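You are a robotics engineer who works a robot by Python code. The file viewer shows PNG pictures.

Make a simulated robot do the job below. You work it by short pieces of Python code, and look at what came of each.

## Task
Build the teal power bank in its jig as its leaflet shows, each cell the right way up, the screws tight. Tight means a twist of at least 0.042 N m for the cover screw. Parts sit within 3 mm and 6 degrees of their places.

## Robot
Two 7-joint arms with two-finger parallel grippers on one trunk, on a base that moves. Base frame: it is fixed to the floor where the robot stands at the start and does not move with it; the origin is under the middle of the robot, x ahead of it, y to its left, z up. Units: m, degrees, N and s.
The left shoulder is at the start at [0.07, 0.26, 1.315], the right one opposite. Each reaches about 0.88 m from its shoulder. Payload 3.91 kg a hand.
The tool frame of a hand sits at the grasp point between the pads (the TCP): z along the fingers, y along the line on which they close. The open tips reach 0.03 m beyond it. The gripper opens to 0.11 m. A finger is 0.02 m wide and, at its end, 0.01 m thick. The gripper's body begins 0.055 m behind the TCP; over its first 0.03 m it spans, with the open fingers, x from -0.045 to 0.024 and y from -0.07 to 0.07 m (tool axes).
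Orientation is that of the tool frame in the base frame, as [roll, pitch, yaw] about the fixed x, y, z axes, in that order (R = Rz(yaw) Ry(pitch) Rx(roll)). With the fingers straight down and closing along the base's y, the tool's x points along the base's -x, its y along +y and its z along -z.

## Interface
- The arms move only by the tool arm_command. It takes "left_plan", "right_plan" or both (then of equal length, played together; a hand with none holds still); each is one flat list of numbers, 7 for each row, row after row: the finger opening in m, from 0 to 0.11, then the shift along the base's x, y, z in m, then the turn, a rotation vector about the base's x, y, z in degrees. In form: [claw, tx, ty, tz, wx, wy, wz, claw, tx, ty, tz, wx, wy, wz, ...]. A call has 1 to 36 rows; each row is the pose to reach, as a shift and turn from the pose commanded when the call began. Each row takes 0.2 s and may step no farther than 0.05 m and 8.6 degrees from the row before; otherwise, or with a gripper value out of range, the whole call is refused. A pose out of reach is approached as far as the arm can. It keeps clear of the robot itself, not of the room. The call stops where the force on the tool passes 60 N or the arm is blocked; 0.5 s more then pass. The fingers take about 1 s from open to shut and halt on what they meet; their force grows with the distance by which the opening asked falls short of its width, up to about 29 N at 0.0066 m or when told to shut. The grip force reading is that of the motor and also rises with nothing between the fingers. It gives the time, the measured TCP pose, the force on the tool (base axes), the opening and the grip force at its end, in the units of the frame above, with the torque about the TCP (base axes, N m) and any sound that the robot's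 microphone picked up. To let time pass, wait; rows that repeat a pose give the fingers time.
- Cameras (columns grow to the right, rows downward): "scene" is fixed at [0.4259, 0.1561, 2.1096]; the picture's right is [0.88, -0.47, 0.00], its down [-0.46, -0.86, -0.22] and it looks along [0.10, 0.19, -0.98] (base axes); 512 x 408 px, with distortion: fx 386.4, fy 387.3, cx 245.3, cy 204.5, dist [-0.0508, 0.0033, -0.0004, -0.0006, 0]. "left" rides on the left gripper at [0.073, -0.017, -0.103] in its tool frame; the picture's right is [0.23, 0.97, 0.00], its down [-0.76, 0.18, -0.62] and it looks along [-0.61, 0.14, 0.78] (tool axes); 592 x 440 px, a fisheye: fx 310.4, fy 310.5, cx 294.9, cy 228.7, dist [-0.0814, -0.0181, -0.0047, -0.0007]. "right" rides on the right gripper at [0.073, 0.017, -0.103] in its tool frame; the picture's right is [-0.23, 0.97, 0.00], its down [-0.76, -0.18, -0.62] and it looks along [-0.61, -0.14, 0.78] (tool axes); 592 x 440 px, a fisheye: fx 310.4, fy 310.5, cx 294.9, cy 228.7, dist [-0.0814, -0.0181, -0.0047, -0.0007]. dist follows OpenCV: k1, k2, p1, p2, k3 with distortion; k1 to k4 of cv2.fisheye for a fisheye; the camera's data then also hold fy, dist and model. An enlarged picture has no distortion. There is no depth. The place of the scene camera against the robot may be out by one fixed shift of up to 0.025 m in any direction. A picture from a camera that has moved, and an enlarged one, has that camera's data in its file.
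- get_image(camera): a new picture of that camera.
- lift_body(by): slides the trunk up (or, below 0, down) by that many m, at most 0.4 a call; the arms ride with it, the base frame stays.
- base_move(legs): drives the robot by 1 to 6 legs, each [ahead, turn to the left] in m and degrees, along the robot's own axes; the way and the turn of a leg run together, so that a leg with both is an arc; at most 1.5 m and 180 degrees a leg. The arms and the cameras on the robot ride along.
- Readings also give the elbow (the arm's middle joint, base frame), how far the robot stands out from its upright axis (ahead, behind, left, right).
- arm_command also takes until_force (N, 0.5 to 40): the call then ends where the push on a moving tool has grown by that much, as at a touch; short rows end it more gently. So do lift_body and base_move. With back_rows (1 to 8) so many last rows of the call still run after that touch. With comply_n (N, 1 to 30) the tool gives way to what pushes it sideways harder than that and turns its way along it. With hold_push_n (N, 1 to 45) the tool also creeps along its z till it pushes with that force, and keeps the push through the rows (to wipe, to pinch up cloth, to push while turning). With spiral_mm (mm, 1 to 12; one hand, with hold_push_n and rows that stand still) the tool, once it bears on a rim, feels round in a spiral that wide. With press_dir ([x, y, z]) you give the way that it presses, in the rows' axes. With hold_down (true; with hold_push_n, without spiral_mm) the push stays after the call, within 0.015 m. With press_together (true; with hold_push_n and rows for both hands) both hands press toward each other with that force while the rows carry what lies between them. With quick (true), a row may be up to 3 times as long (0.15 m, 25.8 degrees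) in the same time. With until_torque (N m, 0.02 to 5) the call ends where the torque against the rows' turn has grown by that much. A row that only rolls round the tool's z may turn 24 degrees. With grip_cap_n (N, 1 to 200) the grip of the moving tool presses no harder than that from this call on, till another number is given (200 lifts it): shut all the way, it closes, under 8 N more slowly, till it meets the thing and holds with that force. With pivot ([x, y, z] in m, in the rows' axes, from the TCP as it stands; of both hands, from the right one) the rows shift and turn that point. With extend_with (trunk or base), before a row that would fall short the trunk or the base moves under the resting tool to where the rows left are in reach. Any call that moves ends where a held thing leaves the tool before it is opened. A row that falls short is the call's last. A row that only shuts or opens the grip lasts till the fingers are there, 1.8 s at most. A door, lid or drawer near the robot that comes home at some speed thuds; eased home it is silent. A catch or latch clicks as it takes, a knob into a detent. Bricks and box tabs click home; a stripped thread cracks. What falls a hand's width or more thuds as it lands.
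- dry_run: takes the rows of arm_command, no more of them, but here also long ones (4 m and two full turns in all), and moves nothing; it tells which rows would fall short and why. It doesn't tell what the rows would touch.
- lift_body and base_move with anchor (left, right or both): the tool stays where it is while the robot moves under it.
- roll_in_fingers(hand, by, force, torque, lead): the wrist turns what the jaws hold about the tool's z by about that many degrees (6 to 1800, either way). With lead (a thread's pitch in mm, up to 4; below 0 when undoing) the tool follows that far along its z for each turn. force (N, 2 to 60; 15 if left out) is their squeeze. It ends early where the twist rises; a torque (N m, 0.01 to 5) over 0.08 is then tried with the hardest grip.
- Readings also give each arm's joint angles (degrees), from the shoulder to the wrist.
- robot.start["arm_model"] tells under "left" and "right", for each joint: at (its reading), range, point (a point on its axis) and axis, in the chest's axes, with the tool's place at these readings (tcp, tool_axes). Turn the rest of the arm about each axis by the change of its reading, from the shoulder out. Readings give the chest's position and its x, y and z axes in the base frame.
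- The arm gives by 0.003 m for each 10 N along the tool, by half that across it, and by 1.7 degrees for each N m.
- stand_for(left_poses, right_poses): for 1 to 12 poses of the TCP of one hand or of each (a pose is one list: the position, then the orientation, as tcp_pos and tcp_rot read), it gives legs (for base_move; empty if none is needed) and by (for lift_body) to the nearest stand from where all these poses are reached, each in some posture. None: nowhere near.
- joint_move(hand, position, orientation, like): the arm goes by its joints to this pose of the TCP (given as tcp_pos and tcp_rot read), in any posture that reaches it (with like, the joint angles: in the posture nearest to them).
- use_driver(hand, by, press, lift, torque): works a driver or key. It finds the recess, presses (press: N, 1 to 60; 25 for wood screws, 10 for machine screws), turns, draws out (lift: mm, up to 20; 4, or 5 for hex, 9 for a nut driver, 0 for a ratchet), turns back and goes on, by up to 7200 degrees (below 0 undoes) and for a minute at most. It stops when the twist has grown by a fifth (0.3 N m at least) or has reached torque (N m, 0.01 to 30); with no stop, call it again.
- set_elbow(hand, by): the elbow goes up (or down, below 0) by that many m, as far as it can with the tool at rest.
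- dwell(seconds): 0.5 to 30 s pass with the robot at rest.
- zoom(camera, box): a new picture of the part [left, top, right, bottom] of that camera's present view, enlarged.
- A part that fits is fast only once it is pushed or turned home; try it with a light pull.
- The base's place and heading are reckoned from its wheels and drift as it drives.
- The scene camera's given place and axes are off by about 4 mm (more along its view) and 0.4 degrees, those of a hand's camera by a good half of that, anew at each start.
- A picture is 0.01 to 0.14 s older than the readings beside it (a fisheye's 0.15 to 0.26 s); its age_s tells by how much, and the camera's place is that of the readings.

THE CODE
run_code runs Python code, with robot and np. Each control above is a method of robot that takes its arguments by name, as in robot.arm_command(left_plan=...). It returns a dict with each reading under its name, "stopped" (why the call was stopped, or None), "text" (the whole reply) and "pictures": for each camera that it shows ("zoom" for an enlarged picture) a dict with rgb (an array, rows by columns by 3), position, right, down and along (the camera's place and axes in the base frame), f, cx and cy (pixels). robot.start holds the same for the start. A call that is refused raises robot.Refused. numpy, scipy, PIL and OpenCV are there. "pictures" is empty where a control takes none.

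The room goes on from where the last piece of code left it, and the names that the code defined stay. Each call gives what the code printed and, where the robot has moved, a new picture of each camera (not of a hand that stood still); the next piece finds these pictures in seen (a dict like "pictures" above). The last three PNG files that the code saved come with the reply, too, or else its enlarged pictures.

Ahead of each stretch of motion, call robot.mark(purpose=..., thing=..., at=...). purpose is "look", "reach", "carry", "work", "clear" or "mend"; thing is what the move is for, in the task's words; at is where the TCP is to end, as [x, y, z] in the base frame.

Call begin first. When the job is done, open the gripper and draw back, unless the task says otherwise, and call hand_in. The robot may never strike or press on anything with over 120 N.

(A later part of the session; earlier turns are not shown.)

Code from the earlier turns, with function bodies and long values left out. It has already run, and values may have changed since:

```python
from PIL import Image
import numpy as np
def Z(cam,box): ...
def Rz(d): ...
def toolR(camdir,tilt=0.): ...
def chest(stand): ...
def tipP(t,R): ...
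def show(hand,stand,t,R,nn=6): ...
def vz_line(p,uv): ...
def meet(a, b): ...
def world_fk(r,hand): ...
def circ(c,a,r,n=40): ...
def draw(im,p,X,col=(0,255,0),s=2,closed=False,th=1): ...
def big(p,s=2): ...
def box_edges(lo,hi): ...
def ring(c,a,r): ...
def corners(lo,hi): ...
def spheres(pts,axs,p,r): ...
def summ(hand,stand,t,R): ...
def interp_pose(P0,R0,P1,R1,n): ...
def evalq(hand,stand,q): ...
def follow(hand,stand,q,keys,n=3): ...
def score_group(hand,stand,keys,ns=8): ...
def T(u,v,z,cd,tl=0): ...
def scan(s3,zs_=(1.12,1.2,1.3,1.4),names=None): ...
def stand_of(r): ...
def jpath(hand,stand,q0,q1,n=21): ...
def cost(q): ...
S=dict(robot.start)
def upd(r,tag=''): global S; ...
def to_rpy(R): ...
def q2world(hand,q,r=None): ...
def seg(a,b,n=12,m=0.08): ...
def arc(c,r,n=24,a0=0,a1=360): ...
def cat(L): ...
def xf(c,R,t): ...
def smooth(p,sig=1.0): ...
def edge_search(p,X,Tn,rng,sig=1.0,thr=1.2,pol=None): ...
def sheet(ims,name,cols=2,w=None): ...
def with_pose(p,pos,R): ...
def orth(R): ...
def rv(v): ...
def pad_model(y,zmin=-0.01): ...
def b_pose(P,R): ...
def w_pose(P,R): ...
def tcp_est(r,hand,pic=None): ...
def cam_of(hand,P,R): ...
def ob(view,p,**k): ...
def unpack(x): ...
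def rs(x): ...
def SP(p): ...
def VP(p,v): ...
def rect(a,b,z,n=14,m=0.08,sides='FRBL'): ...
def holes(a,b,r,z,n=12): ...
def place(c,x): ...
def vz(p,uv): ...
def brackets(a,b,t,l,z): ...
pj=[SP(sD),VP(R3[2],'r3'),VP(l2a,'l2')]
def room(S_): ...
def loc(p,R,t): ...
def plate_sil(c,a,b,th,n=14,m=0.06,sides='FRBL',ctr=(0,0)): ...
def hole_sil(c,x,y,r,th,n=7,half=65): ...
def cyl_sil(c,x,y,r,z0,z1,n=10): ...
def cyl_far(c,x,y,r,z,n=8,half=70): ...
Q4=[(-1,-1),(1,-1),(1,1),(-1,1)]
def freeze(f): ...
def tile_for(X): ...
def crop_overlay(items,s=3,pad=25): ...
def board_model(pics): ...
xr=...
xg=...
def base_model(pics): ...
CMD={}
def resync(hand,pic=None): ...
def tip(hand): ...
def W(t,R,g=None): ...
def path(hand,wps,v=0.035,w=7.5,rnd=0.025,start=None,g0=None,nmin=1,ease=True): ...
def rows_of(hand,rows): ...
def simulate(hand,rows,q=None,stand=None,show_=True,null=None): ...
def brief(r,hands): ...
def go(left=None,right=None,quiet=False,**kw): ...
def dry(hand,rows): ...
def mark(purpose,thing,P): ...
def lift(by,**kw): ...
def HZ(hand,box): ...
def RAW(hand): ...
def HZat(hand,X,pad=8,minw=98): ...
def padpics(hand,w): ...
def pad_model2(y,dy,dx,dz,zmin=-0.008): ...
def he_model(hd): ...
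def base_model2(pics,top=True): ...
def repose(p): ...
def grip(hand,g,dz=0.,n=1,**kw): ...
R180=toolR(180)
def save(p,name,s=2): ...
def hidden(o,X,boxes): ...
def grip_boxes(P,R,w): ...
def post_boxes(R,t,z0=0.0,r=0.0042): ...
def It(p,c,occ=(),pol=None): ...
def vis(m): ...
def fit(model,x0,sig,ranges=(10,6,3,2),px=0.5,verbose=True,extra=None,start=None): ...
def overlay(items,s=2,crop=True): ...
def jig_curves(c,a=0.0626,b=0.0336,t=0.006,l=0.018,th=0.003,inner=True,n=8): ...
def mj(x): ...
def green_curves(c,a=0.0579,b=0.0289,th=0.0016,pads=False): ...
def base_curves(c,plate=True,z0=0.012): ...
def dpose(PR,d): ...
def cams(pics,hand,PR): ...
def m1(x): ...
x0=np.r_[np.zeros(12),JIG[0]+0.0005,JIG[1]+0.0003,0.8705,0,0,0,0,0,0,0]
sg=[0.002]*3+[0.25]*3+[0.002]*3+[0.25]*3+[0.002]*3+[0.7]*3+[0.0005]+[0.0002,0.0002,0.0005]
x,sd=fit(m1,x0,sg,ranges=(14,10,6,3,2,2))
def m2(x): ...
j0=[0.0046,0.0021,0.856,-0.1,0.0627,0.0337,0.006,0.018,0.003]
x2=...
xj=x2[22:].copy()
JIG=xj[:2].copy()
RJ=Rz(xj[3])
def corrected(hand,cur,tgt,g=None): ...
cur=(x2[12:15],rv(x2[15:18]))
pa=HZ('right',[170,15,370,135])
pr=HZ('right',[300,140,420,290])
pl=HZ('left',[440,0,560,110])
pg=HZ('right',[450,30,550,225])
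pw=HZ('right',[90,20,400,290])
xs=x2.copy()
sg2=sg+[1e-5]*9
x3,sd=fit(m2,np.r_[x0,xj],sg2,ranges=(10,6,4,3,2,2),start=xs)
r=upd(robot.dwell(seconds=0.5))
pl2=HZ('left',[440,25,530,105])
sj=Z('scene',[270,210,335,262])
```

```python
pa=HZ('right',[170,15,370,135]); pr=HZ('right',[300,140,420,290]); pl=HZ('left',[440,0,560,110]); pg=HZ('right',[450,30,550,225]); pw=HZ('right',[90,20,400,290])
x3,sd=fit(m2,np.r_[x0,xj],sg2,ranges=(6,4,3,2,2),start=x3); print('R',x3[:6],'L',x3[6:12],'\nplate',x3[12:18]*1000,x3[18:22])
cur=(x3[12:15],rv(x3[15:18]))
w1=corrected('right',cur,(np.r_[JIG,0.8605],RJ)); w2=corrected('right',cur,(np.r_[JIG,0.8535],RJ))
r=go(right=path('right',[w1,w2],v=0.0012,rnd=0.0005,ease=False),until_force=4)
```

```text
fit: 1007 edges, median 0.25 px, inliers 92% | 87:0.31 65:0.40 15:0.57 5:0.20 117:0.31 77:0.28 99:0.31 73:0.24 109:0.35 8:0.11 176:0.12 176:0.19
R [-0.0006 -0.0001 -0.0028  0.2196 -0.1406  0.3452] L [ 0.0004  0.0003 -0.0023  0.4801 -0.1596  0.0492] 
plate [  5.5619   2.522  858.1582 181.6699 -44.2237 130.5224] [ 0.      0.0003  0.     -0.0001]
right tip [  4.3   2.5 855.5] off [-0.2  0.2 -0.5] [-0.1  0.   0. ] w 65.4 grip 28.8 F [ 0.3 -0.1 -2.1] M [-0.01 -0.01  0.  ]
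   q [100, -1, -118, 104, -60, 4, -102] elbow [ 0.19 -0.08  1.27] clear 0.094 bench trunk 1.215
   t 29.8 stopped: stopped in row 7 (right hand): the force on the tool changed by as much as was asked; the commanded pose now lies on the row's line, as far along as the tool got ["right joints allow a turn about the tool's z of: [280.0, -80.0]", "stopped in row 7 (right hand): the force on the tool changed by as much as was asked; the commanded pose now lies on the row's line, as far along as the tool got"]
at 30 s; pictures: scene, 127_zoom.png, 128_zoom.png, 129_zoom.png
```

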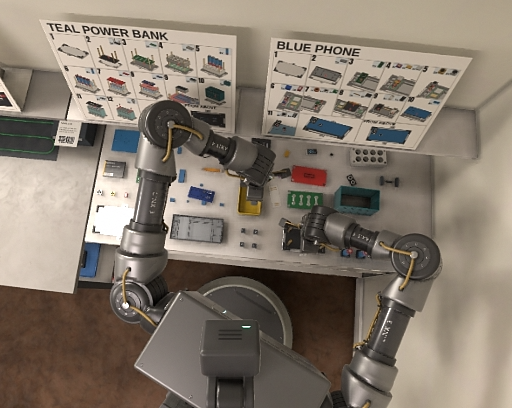

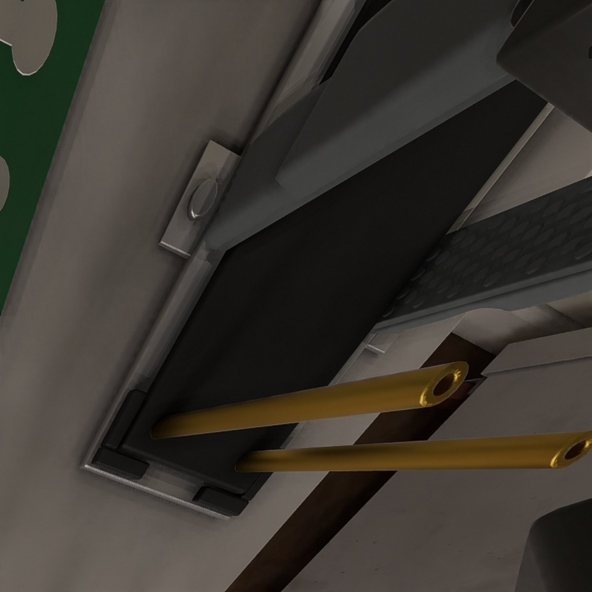

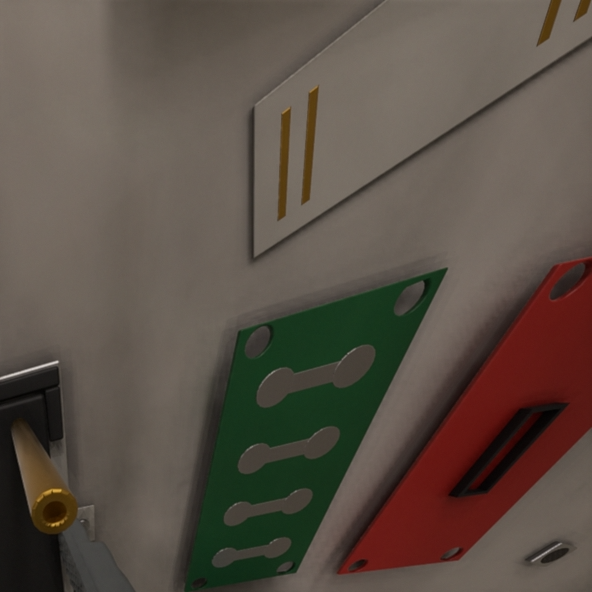

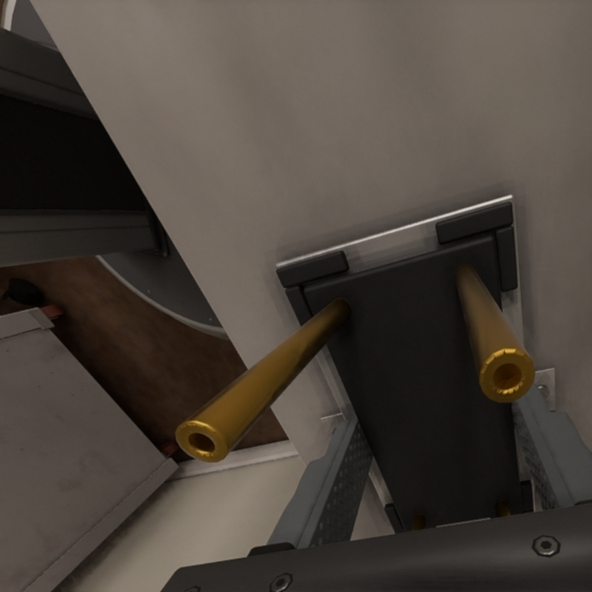

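```python
pa=HZ('right',[170,15,370,135]); pr=HZ('right',[300,140,420,290]); pl=HZ('left',[440,0,560,110]); pg=HZ('right',[450,30,550,225]); pw=HZ('right',[90,20,400,290])
print(pa['age_s'])
xs=x2.copy(); xs[:6]=0; xs[12:18]=np.r_[JIG,0.8575,0,0,0]; x0[12:15]=xs[12:15]
x3,sd=fit(m2,np.r_[x0,xj],sg2,ranges=(14,10,6,4,3,2,2),start=xs); print('R',x3[:6],'L',x3[6:12],'\nplate',x3[12:18]*1000,x3[18:22])
sheet(overlay(m2(x3),1)[:5],'a1.png',3); save(pa,'a2.png'); save(pl,'a3.png')
```

```text
0.254
fit: 983 edges, median 0.25 px, inliers 92% | 86:0.24 60:0.21 15:0.48 3:0.25 118:0.30 64:0.27 112:0.50 58:0.60 107:0.19 8:0.08 176:0.13 176:0.19
R [-0.001  -0.0005 -0.0014  0.2671  0.0274  0.0718] L [-0.0005  0.001  -0.0019  0.3003 -0.1716  0.029 ] 
plate [   3.9106    1.8747  857.0736  -27.8804  -91.5124 -206.7519] [ 0.     -0.0001  0.0002 -0.0004]
at 30 s; pictures: a1.png, a2.png, a3.png
```

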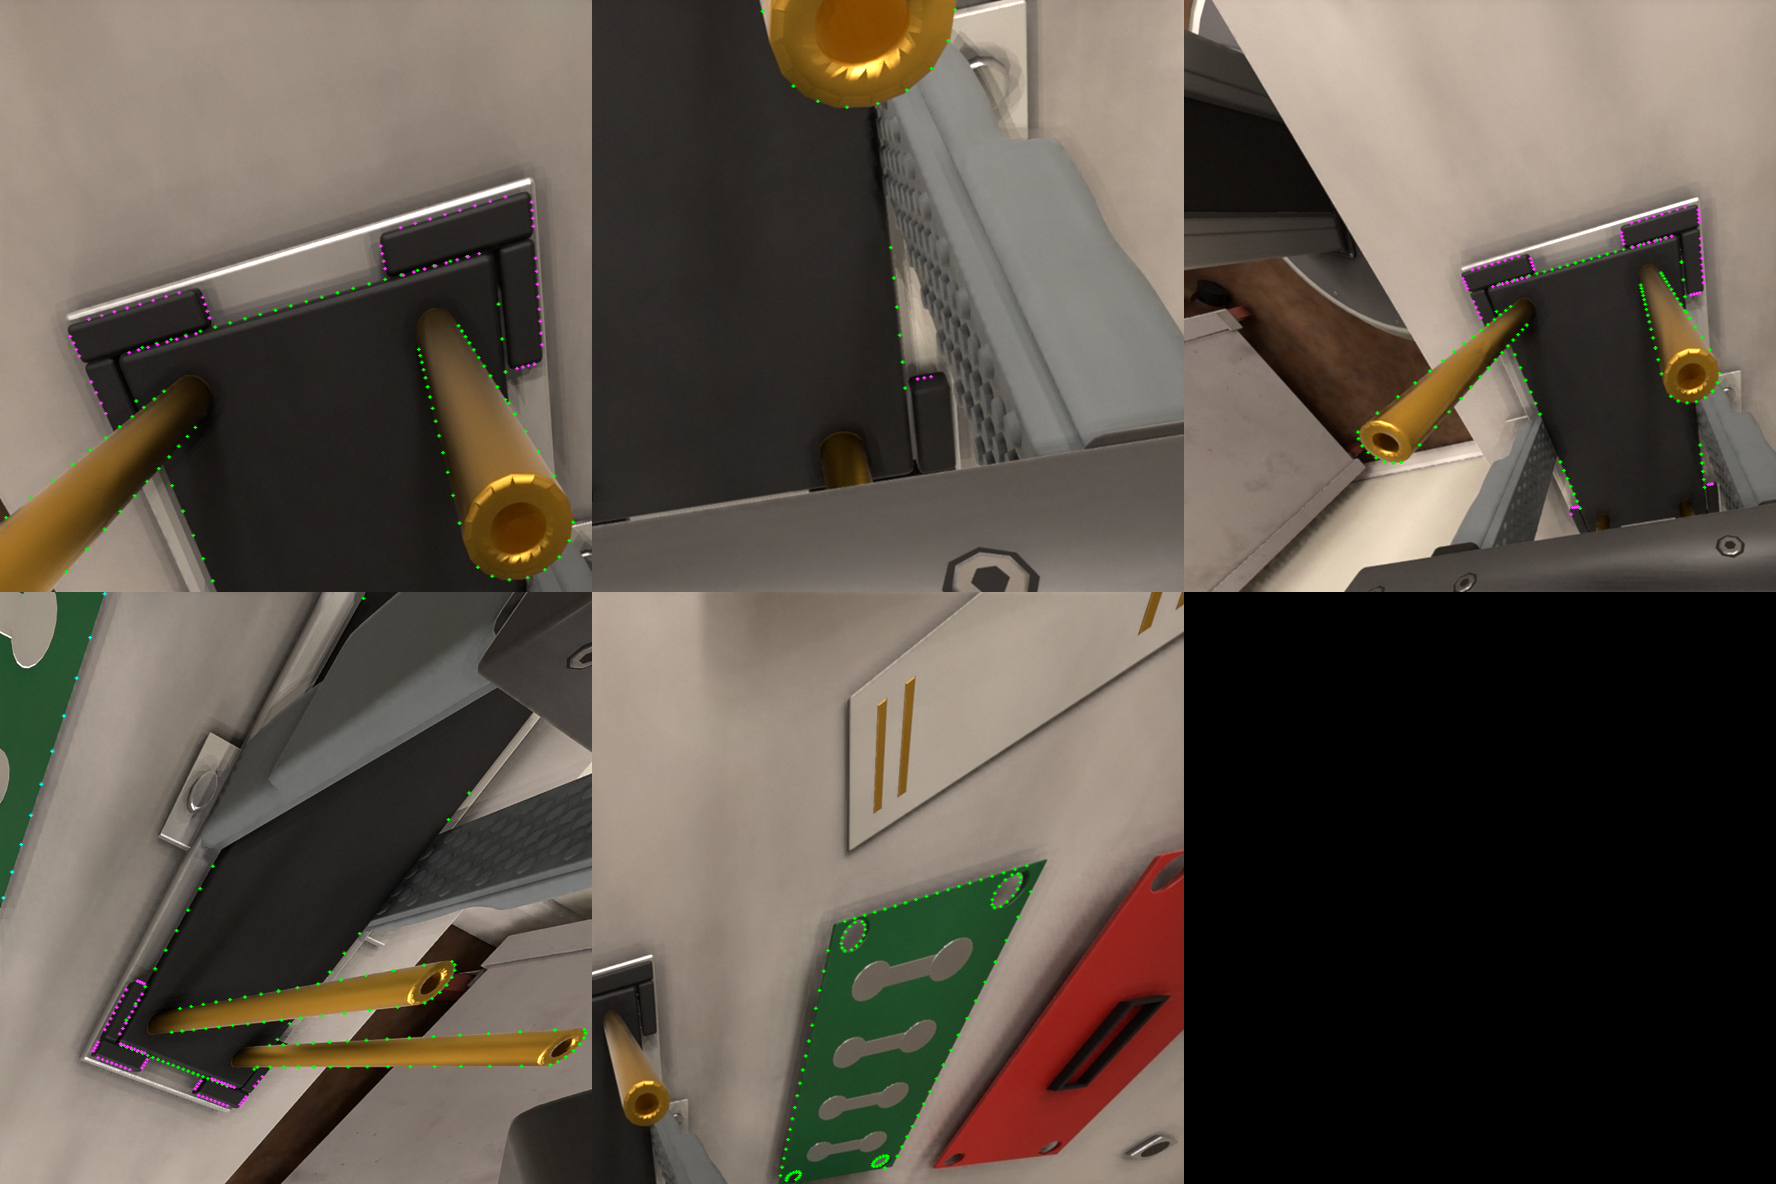

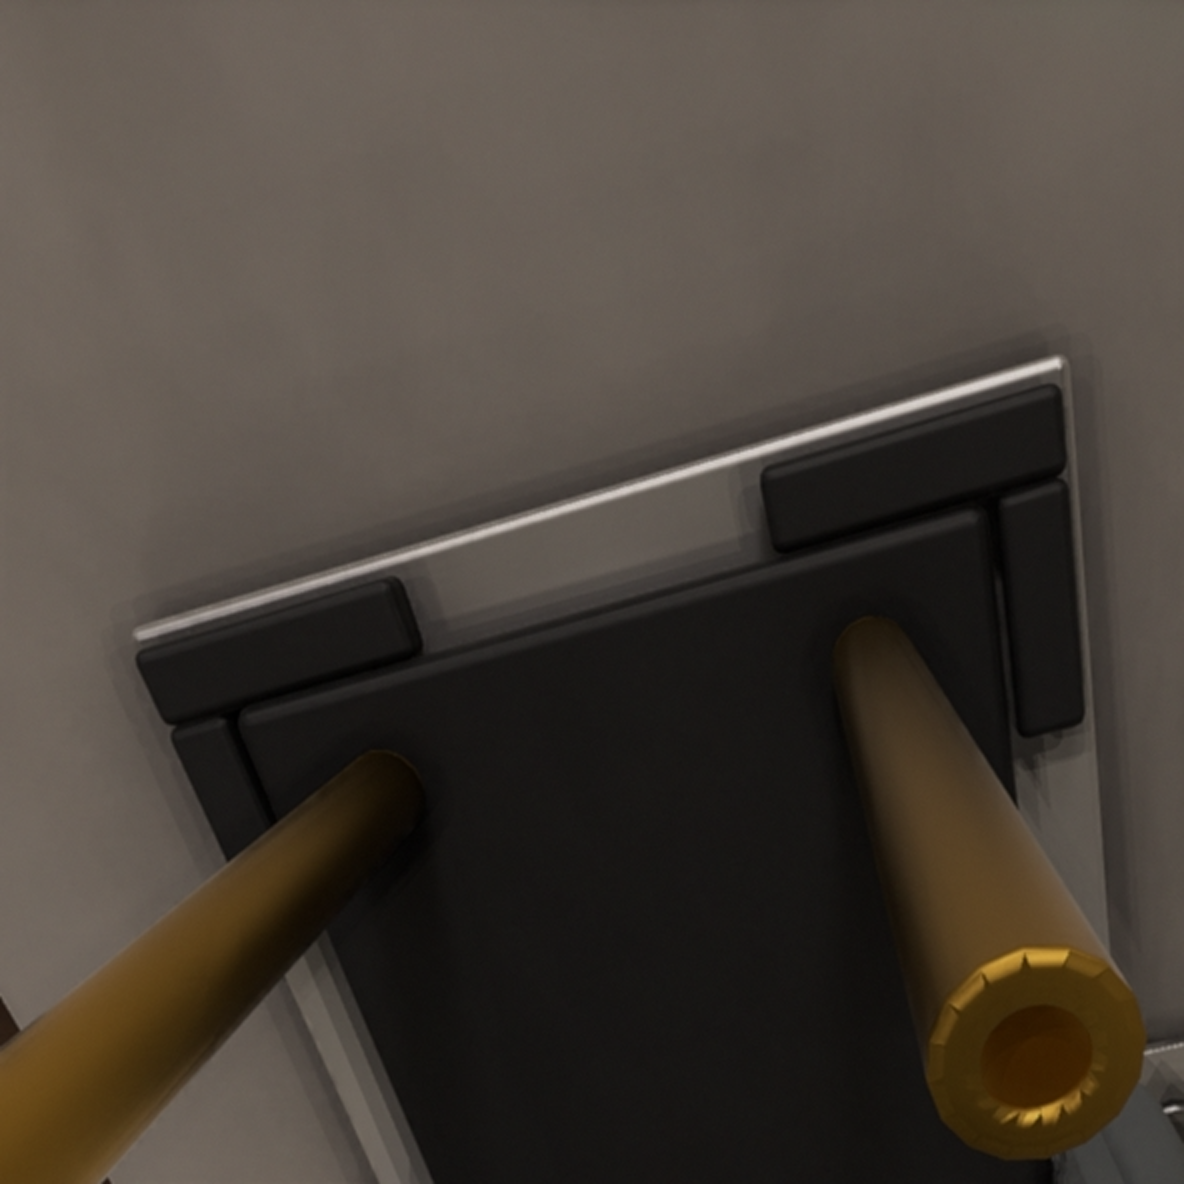

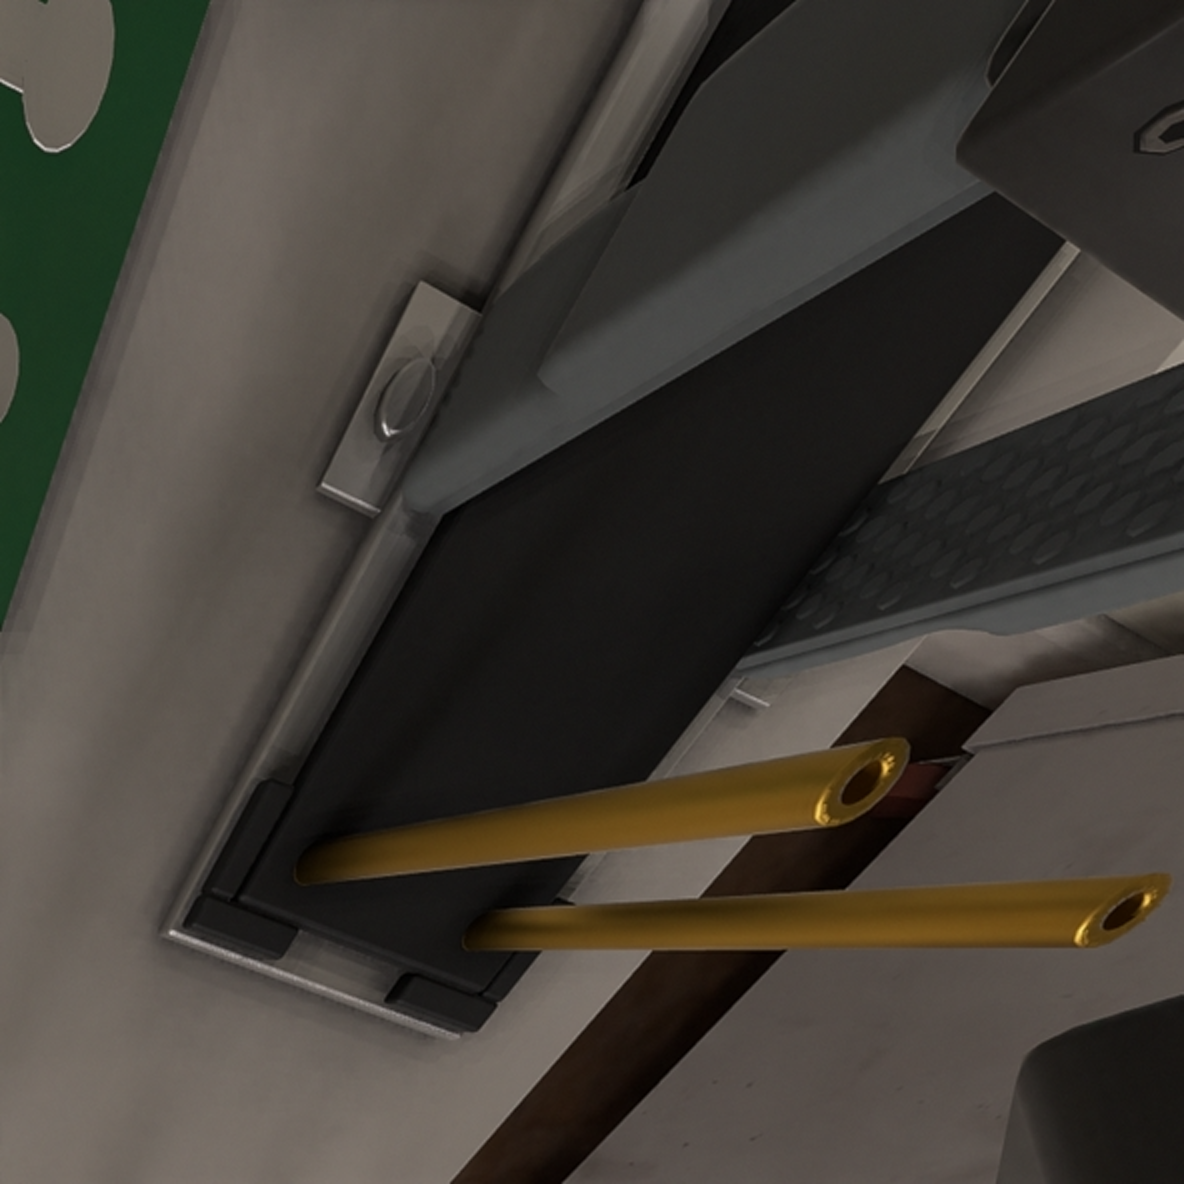

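```python
mark('clear','base plate with posts',tipP([0.24,0.0,1.0],R180))
r=grip('right',0.078,dz=0.0005)
t=tip('right')
rowsR=path('right',[W([t[0],t[1],0.89],R180),W([0.06,0.002,0.965],R180,0.07),W([0.24,0.0,1.0],R180,0.036)],v=0.033,rnd=0.015)
RG=toolR(xg[3])
rowsL=[(CMD['left'][0],CMD['left'][1],0.072)]*4+path('left',[W([-0.04,0.133,0.915],RG),W([xg[0],xg[1],0.878],RG)],v=0.028)
simulate('right',rowsR); simulate('left',rowsL)
mark('reach','green board',tipP([xg[0],xg[1],0.853],RG))
r=go(left=rowsL,right=rowsR)
```

```text
right tip [  2.9   2.3 856.9] off [-1.7 -0.   0.4] [-0.1  0.   0. ] w 78.4 grip 0.0 F [-0.6 -0.4  0.5] M [ 0.03  0.01 -0.01]
   q [100, -1, -118, 104, -60, 4, -102] elbow [ 0.19 -0.08  1.27] clear 0.095 bench trunk 1.216
   t 30.4 stopped: None ["right joints allow a turn about the tool's z of: [280.0, -80.0]"]
right sim 11 rows: err 0.0000, margin 18 (row 10), clear 0.042 wall (row 10), end [ 119.   27. -123.  102.  -66.   21. -134.] [ 0.33 -0.21  1.37]
left sim 13 rows: err 0.0000, margin 21 (row 0), clear 0.051 leaf (row 10), end [ 103.   -2. -125.   81.  -56.   18.  -70.] [-0.22  0.11  1.28]
left tip [ -2.1 134.3 877.5] off [-0.6  1.5 -0.5] [ 0.1 -0.2  0. ] w 72.0 grip 0.1 F [-0.1  0.2  0. ] M [0.   0.01 0.02]
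   q [102, -1, -124, 81, -57, 17, -70] elbow [-0.22  0.11  1.28] clear 0.054 shelf trunk 1.216
right tip [238.7   0.3 999.6] off [-1.4  0.1 -0.4] [ 0.4 -0.1 -0.2] w 35.6 grip 0.0 F [-0.1 -0.3 -0.8] M [-0.04 -0.03  0.02]
   q [118, 27, -122, 102, -67, 20, -133] elbow [ 0.33 -0.21  1.37] clear 0.040 wall trunk 1.216
   t 33.7 stopped: None ["left joints allow a turn about the tool's z of: [110.0, -250.0]", "right joints allow a turn about the tool's z of: [310.0, -40.0]"]
at 34 s; pictures: scene, right, left
```

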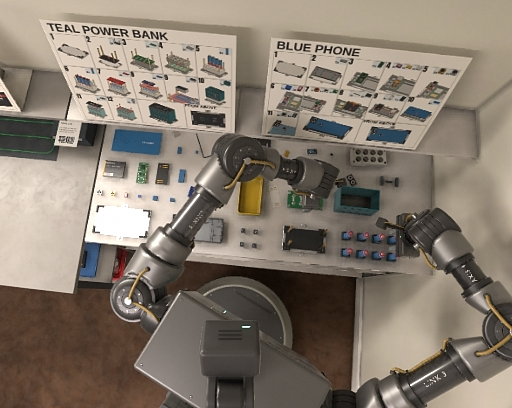

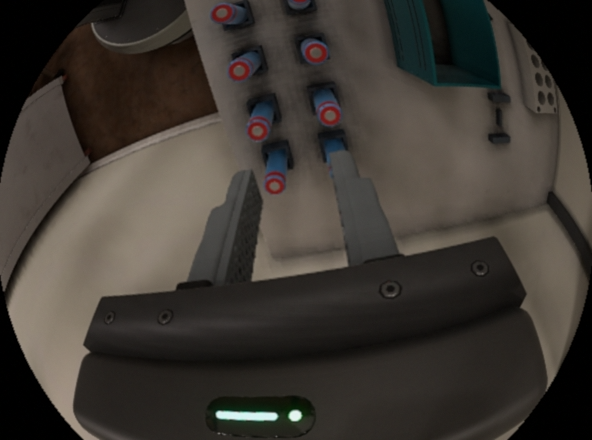

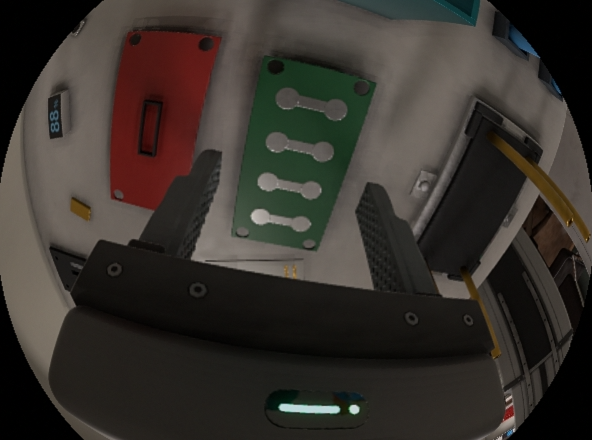

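```python
def see_green():
    pg=HZ('left',[222,45,385,258]); pr=HZ('left',[100,22,228,218]); pb=HZ('left',[410,90,592,300])
    def m(x):
        TL=dpose(CMD['left'],x[:6]); Rg=Rz(x[9]); tg=x[6:9]; Rr=Rz(x[13]); tr=x[10:13]; Rb_=Rz(x[17]); tb=x[14:17]; gb=grip_boxes(*TL,S['left_width']); a,b,c=cams([pg,pr,pb],'left',TL)
        return [It(a,xf(green_curves(loc(a,Rg,tg)),Rg,tg),gb),It(b,xf(green_curves(loc(b,Rr,tr)),Rr,tr),gb),It(c,xf(base_curves(loc(c,Rb_,tb)),Rb_,tb),gb+post_boxes(Rb_,tb,r=0.0022))]
    x,sd=fit(m,np.r_[np.zeros(6),xg[:4],xr[:4],0.004,0.0019,0.857,-0.2],[0.002]*3+[0.3]*3+[0.0003,0.0003,0.0005,0.1]*2+[0.0004,0.0004,0.0005,0.2],ranges=(16,12,8,4,3,2,2))
    print('tool',x[:6]*1000,'\ngreen',x[6:10]*1000,'red',x[10:14]*1000,'base',x[14:]*1000); return x,m
x,m=see_green()
r=upd(robot.dwell(seconds=0.5))
x,m=see_green(); sheet(overlay(m(x),1),'a1.png',3)
```

```text
fit: 350 edges, median 0.35 px, inliers 91% | 126:0.28 98:0.31 126:0.42
tool [  -0.2409    0.8186   -2.8907  158.0954 -208.6672   62.7931] 
green [ -1.707  132.694  857.5286 945.929 ] red [    6.3542   218.3303   857.4472 -3563.0612] base [   4.1326    2.0767  856.6928 -365.6137]
fit: 344 edges, median 0.34 px, inliers 91% | 126:0.27 97:0.31 121:0.38
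tool [   0.1395    0.6902   -3.1811  183.3126 -256.5113   64.49  ] 
green [ -1.7269 132.7124 857.5617 940.7752] red [    6.3626   218.3365   857.502  -3563.6758] base [   4.1378    2.038   856.6231 -340.1959]
at 34 s; pictures: scene, a1.png
```

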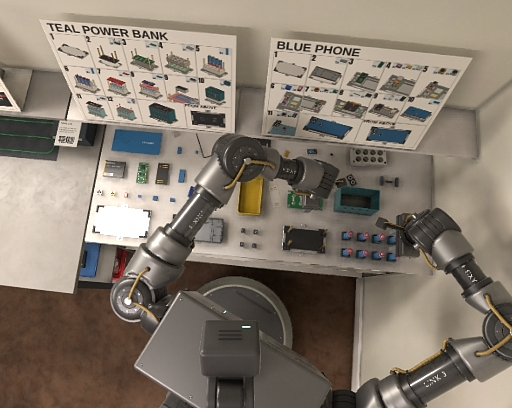

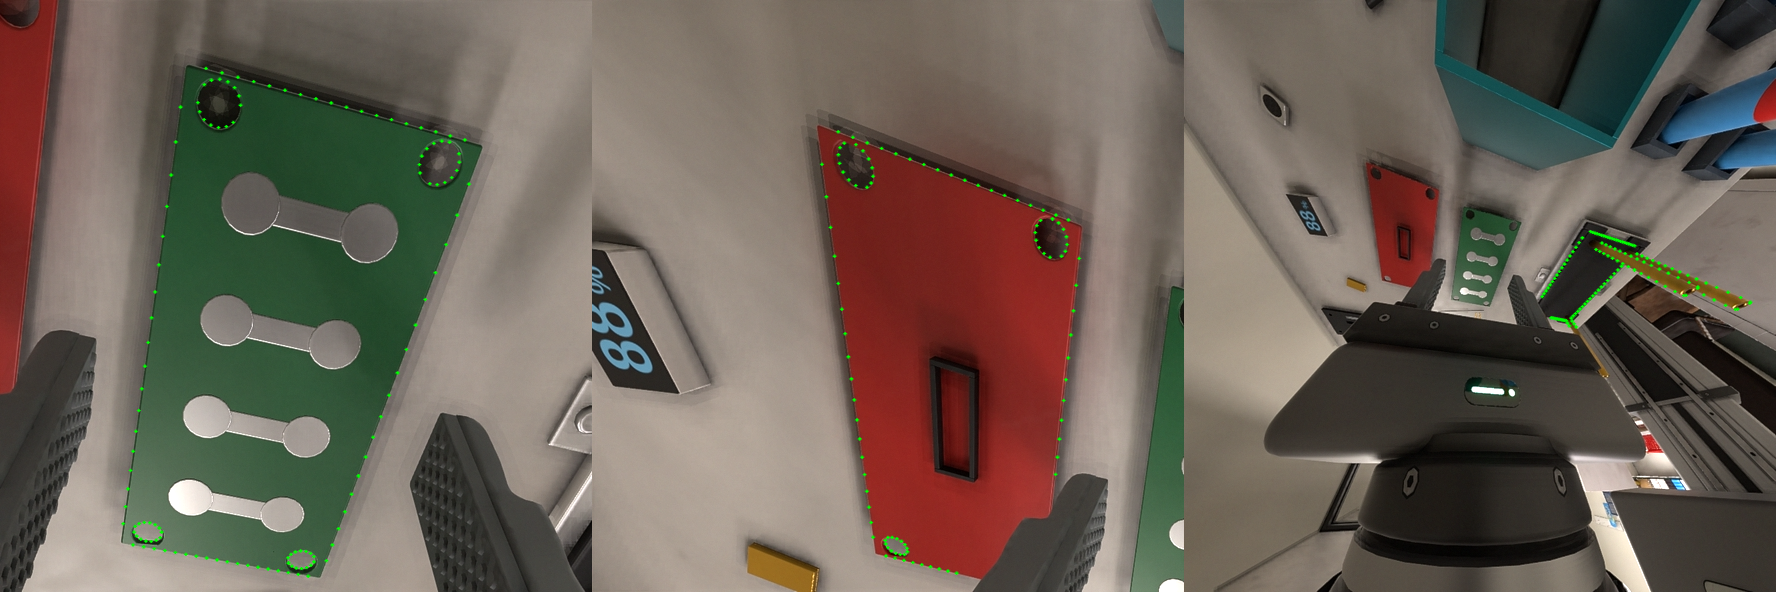

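```python
TL=dpose(CMD['left'],x[:6]); XG=x[6:10].copy(); XB=x[14:18].copy()
p=HZ('left',[255,45,385,135]); p=cams([p],'left',TL)[0]; save(p,'a2.png')
Rg=Rz(XG[3]); im=overlay([It(p,xf(cat([arc([sx*0.053,sy*0.022,0],0.00405,20) for sx,sy in Q4]+[rect(0.058,0.029,0,30)]),Rg,XG[:3]))],2)[0]; Image.fromarray(im).save('a1.png')
```

```text
at 34 s; pictures: a2.png, a1.png
```

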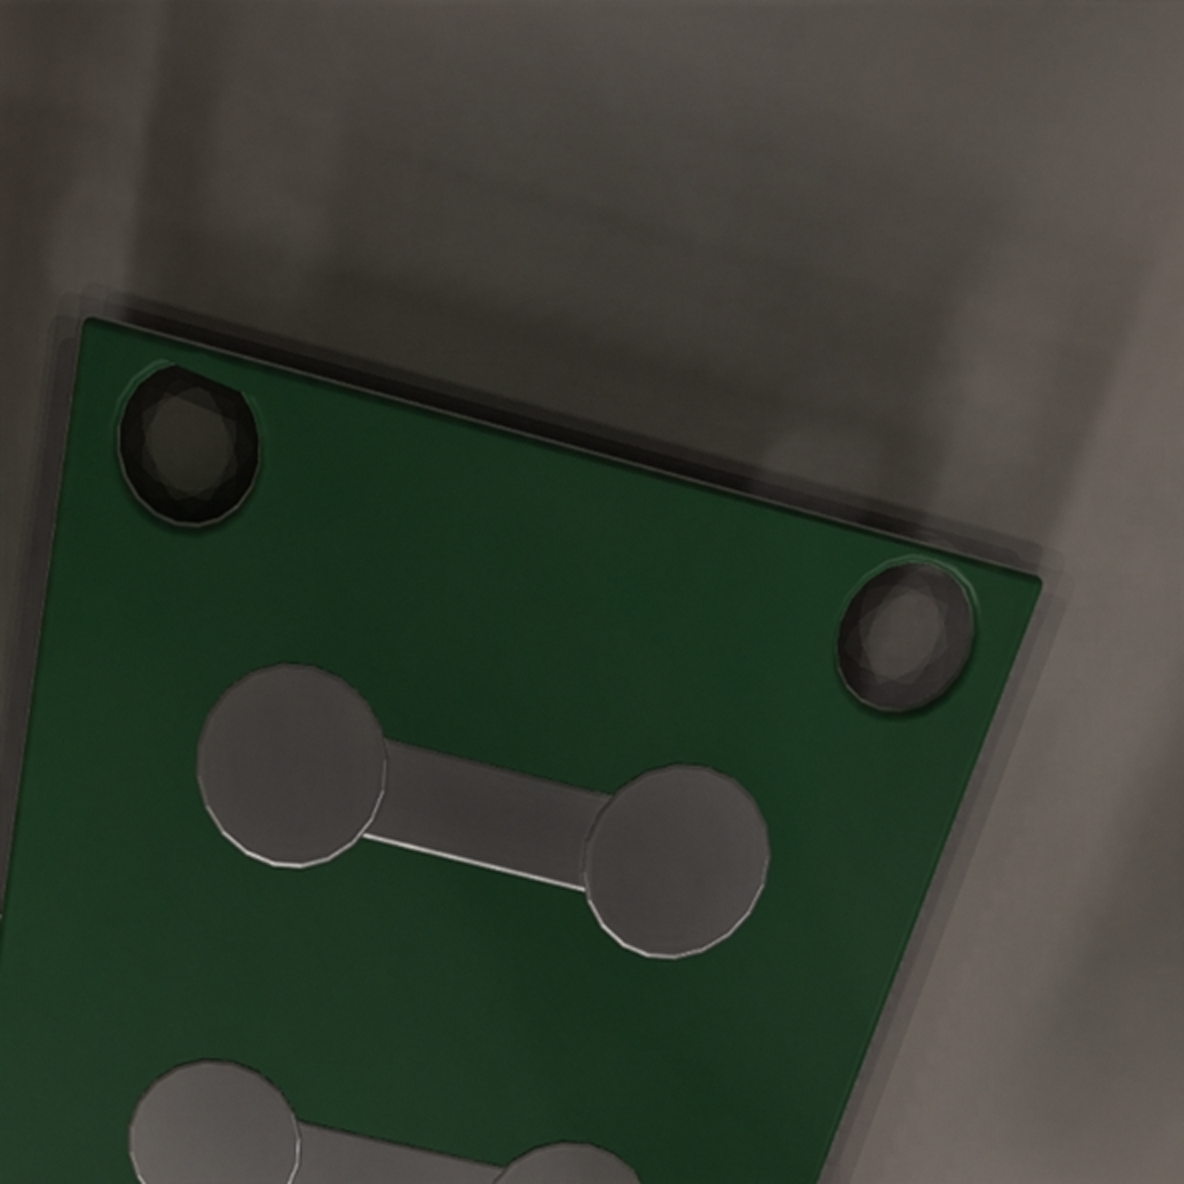

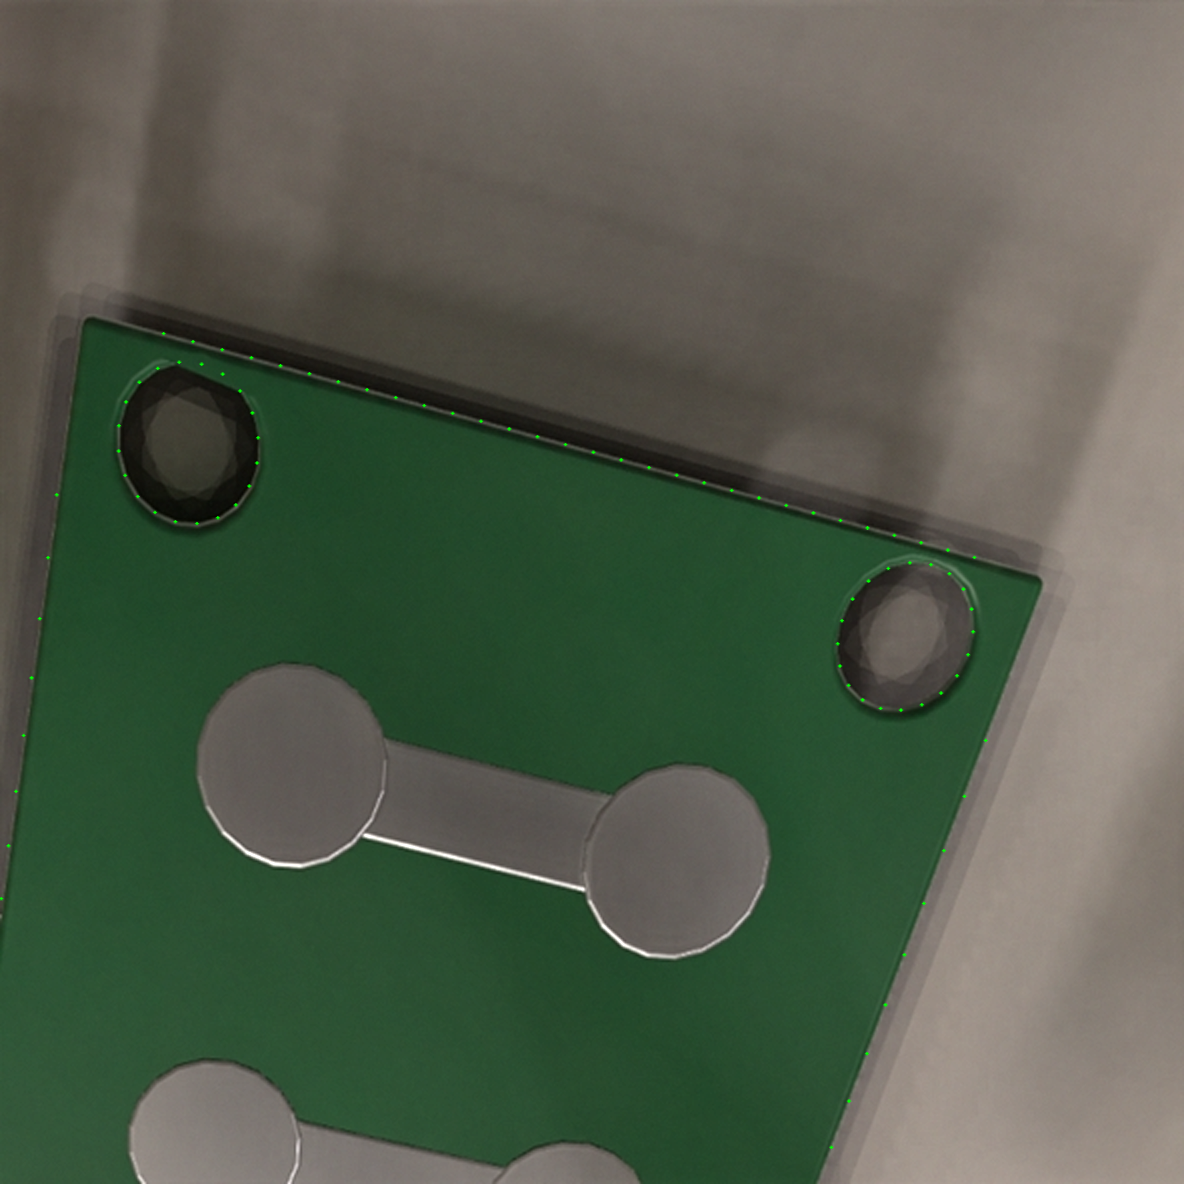

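```python
pg_=HZ('left',[222,45,385,258]); pg_=cams([pg_],'left',TL)[0]
def padsG(a1,a2,b,r,z): return cat([arc([u,s*b,z],r,9,s*90-120,s*90+120) for u in (-a2,-a1,a1,a2) for s in (-1,1)])
xp,sd=fit(lambda y:[It(pg_,xf(padsG(*y),Rg,XG[:3]))],[0.012,0.036,0.011,0.005,0.0003],[0.001]*4+[0.0005],ranges=(8,5,3,2)); print(xp*1000,sd*1000)
def to_true(hand,TT,t,R,g=None): return corrected(hand,TT,(tipP(t,R),R),g)
RG=toolR(XG[3])
r=go(left=path('left',[to_true('left',TL,[XG[0],XG[1],0.8545],RG,0.068)],v=0.008))
r=grip('left',0.0)
```

```text
fit: 72 edges, median 0.17 px, inliers 100% | 72:0.17
[12.4575 37.4036 12.4513  5.8992  0.9187] [0.0491 0.0457 0.048  0.0295 0.0702]
left tip [ -1.5 133.3 856.9] off [ 0.3  1.2 -0.8] [ 0.3 -0.4  0.1] w 67.8 grip 0.0 F [ 0.8 -0.8  0.4] M [-0.02  0.01 -0.05]
   q [100, -2, -125, 80, -56, 16, -71] elbow [-0.21  0.11  1.27] clear 0.057 shelf trunk 1.216
   t 35.4 stopped: None ["left joints allow a turn about the tool's z of: [110.0, -250.0]"]
left tip [ -1.7 134.2 857. ] off [ 0.1  2.1 -0.7] [ 0.2 -0.4  0.1] w 56.9 grip 29.3 F [-0.5  0.   0.1] M [ 0.03 -0.03 -0.01]
   q [100, -2, -125, 79, -56, 16, -71] elbow [-0.21  0.11  1.27] clear 0.057 shelf trunk 1.216
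   t 36.5 stopped: None ['left_mean force: [0.1, -0.13, 0.24]', 'right_mean force: [-0.13, -0.09, -0.21]', "left joints allow a turn about the tool's z of: [110.0, -250.0]"]
at 37 s; pictures: scene, left, 149_zoom.png
```

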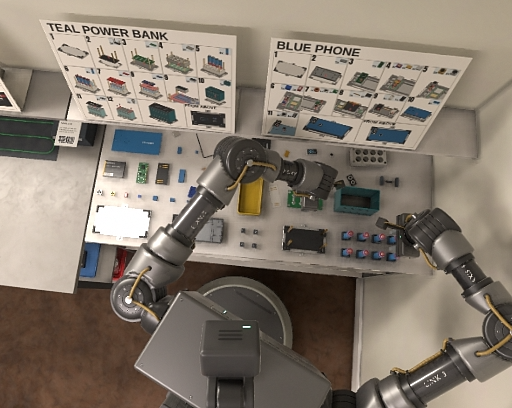

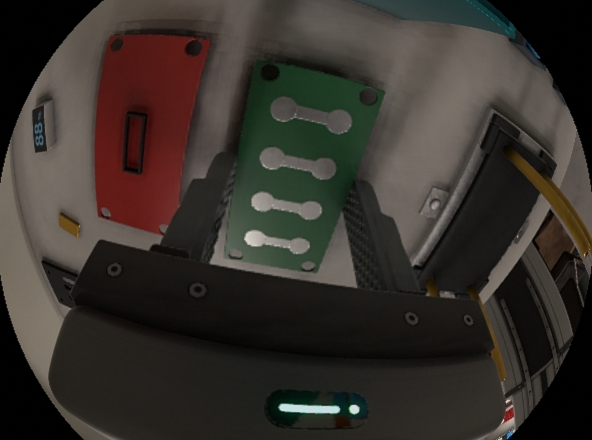

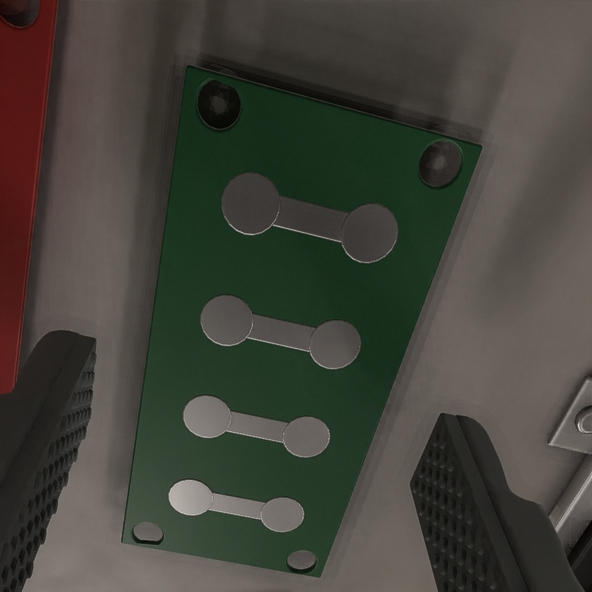

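```python
OFF={'left':(TL[0]-dpose(CMD['left'],np.zeros(6))[0])}
dL=x[:6].copy()     # true pose minus commanded, last seen
TLn=dpose(CMD['left'],dL); BASE=(XB[:3].copy(),Rz(XB[3]))
curG=(XG[:3].copy(),Rz(XG[3]))
def objw(hand,cur,t,R,g=None): return corrected(hand,cur,(np.array(t,float),R),g)
b=BASE[0]
rows=path('left',[objw('left',curG,[XG[0],XG[1],0.885],curG[1]),objw('left',curG,[b[0],0.085,0.962],BASE[1]),objw('left',curG,[b[0],b[1],0.962],BASE[1]),objw('left',curG,[b[0],b[1],0.953],BASE[1])],v=0.025,rnd=0.01)
simulate('left',rows)
mark('carry','green board',tipP([b[0],b[1],0.858],toolR(0)))
r=go(left=rows+[rows[-1]]*2)
```

```text
left sim 10 rows: err 0.0000, margin 18 (row 9), clear 0.056 shelf (row 1), end [ 111.   -5. -111.  103.  -63.   16.  -48.] [-0.2   0.08  1.34]
left tip [  3.1   3.3 954.5] off [-0.8  2.   1.4] [-0.  -0.1  0.2] w 56.9 grip 29.0 F [ 0.4  0.5 -1.2] M [-0.01 -0.02  0.02]
   q [112, -5, -112, 103, -62, 16, -48] elbow [-0.2   0.08  1.34] clear 0.163 leaf trunk 1.215
   t 39.2 stopped: None ['left_mean force: [0.11, -0.4, -0.67]', 'right_mean force: [-0.06, -0.02, -0.11]', "left joints allow a turn about the tool's z of: [130.0, -220.0]"]
at 39 s; pictures: scene, left
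```

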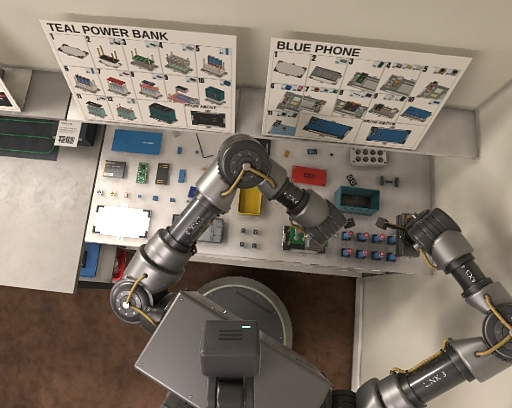

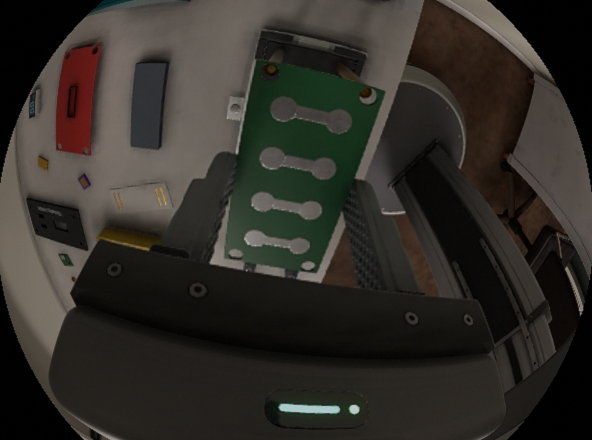

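```python
def green_full(c): return cat([green_curves(c),padsG(0.01246,0.0374,0.01245,0.0059,0.0009)])
def red_full(c): return green_curves(c)
def plate_box(R,t,a,b,th): return (R,t,[-a,-b,-th],[a,b,0.0005])
def thru(p,Rg,tg,X):
    """True where X is hidden by a board with four holes"""
    o=loc(p,Rg,tg); Xl=(X-tg)@Rg; d=Xl-o; hid=np.zeros(len(X),bool)
    for z in (0,-0.0016):
        s=(z-o[2])/d[:,2]; q=o+d*s[:,None]
        hid|=(s<1)&(np.abs(q[:,0])<0.0586)&(np.abs(q[:,1])<0.0296)&(np.hypot(np.abs(q[:,0])-0.053,np.abs(q[:,1])-0.022)>0.0036)
    return hid
class Hide:
    def __init__(s,f): s.f=f
def vis(m):
    ok=np.ones(len(m[1][0]),bool)
    if len(m)>3:
        bx=[b for b in m[3] if not isinstance(b,Hide)]
        if bx: ok&=~hidden(np.array(m[0]['position']),m[1][0],bx)
        for b in m[3]:
            if isinstance(b,Hide): ok&=~b.f(m[0],m[1][0])
    return ok
def post_tops(c,n=16): return cat([cyl_far(c,sx*0.053,sy*0.022,0.00347,0.0887,n,80) for sx,sy in Q4])
def post_bores(n=14): return cat([arc([sx*0.053,sy*0.022,0.0886],0.0017,n) for sx,sy in Q4])
def post_sides(c,z0=0.012,n=24): return cat([cyl_sil(c,sx*0.053,sy*0.022,0.00347,z0,0.087,n) for sx,sy in Q4])
def see_green_posts(dL,g0):
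    pics=[HZ('left',[245,20,395,130]),HZ('left',[215,45,392,285]),HZ('left',[215,235,325,290])]; pr=HZ('left',[45,35,175,165])
    def m(x):
        TL=dpose(CMD['left'],x[:6]); tg=x[6:9]; Rg=rv(x[9:12]); tb=x[12:15]; Rb_=Rz(x[15]); Rr=Rz(xr[3]); tr=xr[:3]; gb=grip_boxes(*TL,S['left_width']); out=[]
        hb=Hide(lambda p,X:thru(p,Rg,tg,X))
        for p in cams(pics,'left',TL):
            out.append(It(p,xf(green_full(loc(p,Rg,tg)),Rg,tg),gb+[bx for bx in post_boxes(Rb_,tb)]))
            c=loc(p,Rb_,tb); out.append(It(p,xf(cat([post_sides(c),post_tops(c),plate_sil(c,0.0619,0.0329,0.0026,n=22)]),Rb_,tb),gb+[hb]+post_boxes(Rb_,tb,r=0.0022)))
            out.append(It(p,xf(jig_curves(loc(p,RJ,xj[:3]),*xj[4:9],inner=False),RJ,xj[:3]),gb+[hb]+post_boxes(Rb_,tb)))
        p=cams([pr],'left',TL)[0]; out.append(It(p,xf(red_full(loc(p,Rr,tr)),Rr,tr),gb))
        return out
    x,sd=fit(m,np.r_[dL,g0,BASE[0],XB[3]],[0.002]*3+[0.3]*3+[0.002]*3+[0.7]*3+[0.0004,0.0004,0.0005,0.2],ranges=(16,12,8,4,3,2,2))
    print('tool',x[:6]*1000,'\ngreen',x[6:12]*1000,'\nbase',x[12:]*1000); return x,m
x,m=see_green_posts(dL,np.r_[b[0],b[1],0.953,0,0,XB[3]]); sheet(overlay(m(x),1),'a1.png',2); Image.fromarray(overlay(m(x),2)[0]).save('a2.png')
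```

```text
fit: 686 edges, median 0.25 px, inliers 88% | 70:0.35 103:0.23 46:0.22 153:0.25 110:0.19 32:0.26 44:0.18 128:0.33
tool [  -1.5114    1.272    -2.2604  -54.3938 -317.1973  -77.9084] 
green [   2.4416    2.5696  953.83    400.9594   39.7705 -520.4459] 
base [   2.8048    2.3898  856.9451 -327.6887]
at 39 s; pictures: a1.png, a2.png
```

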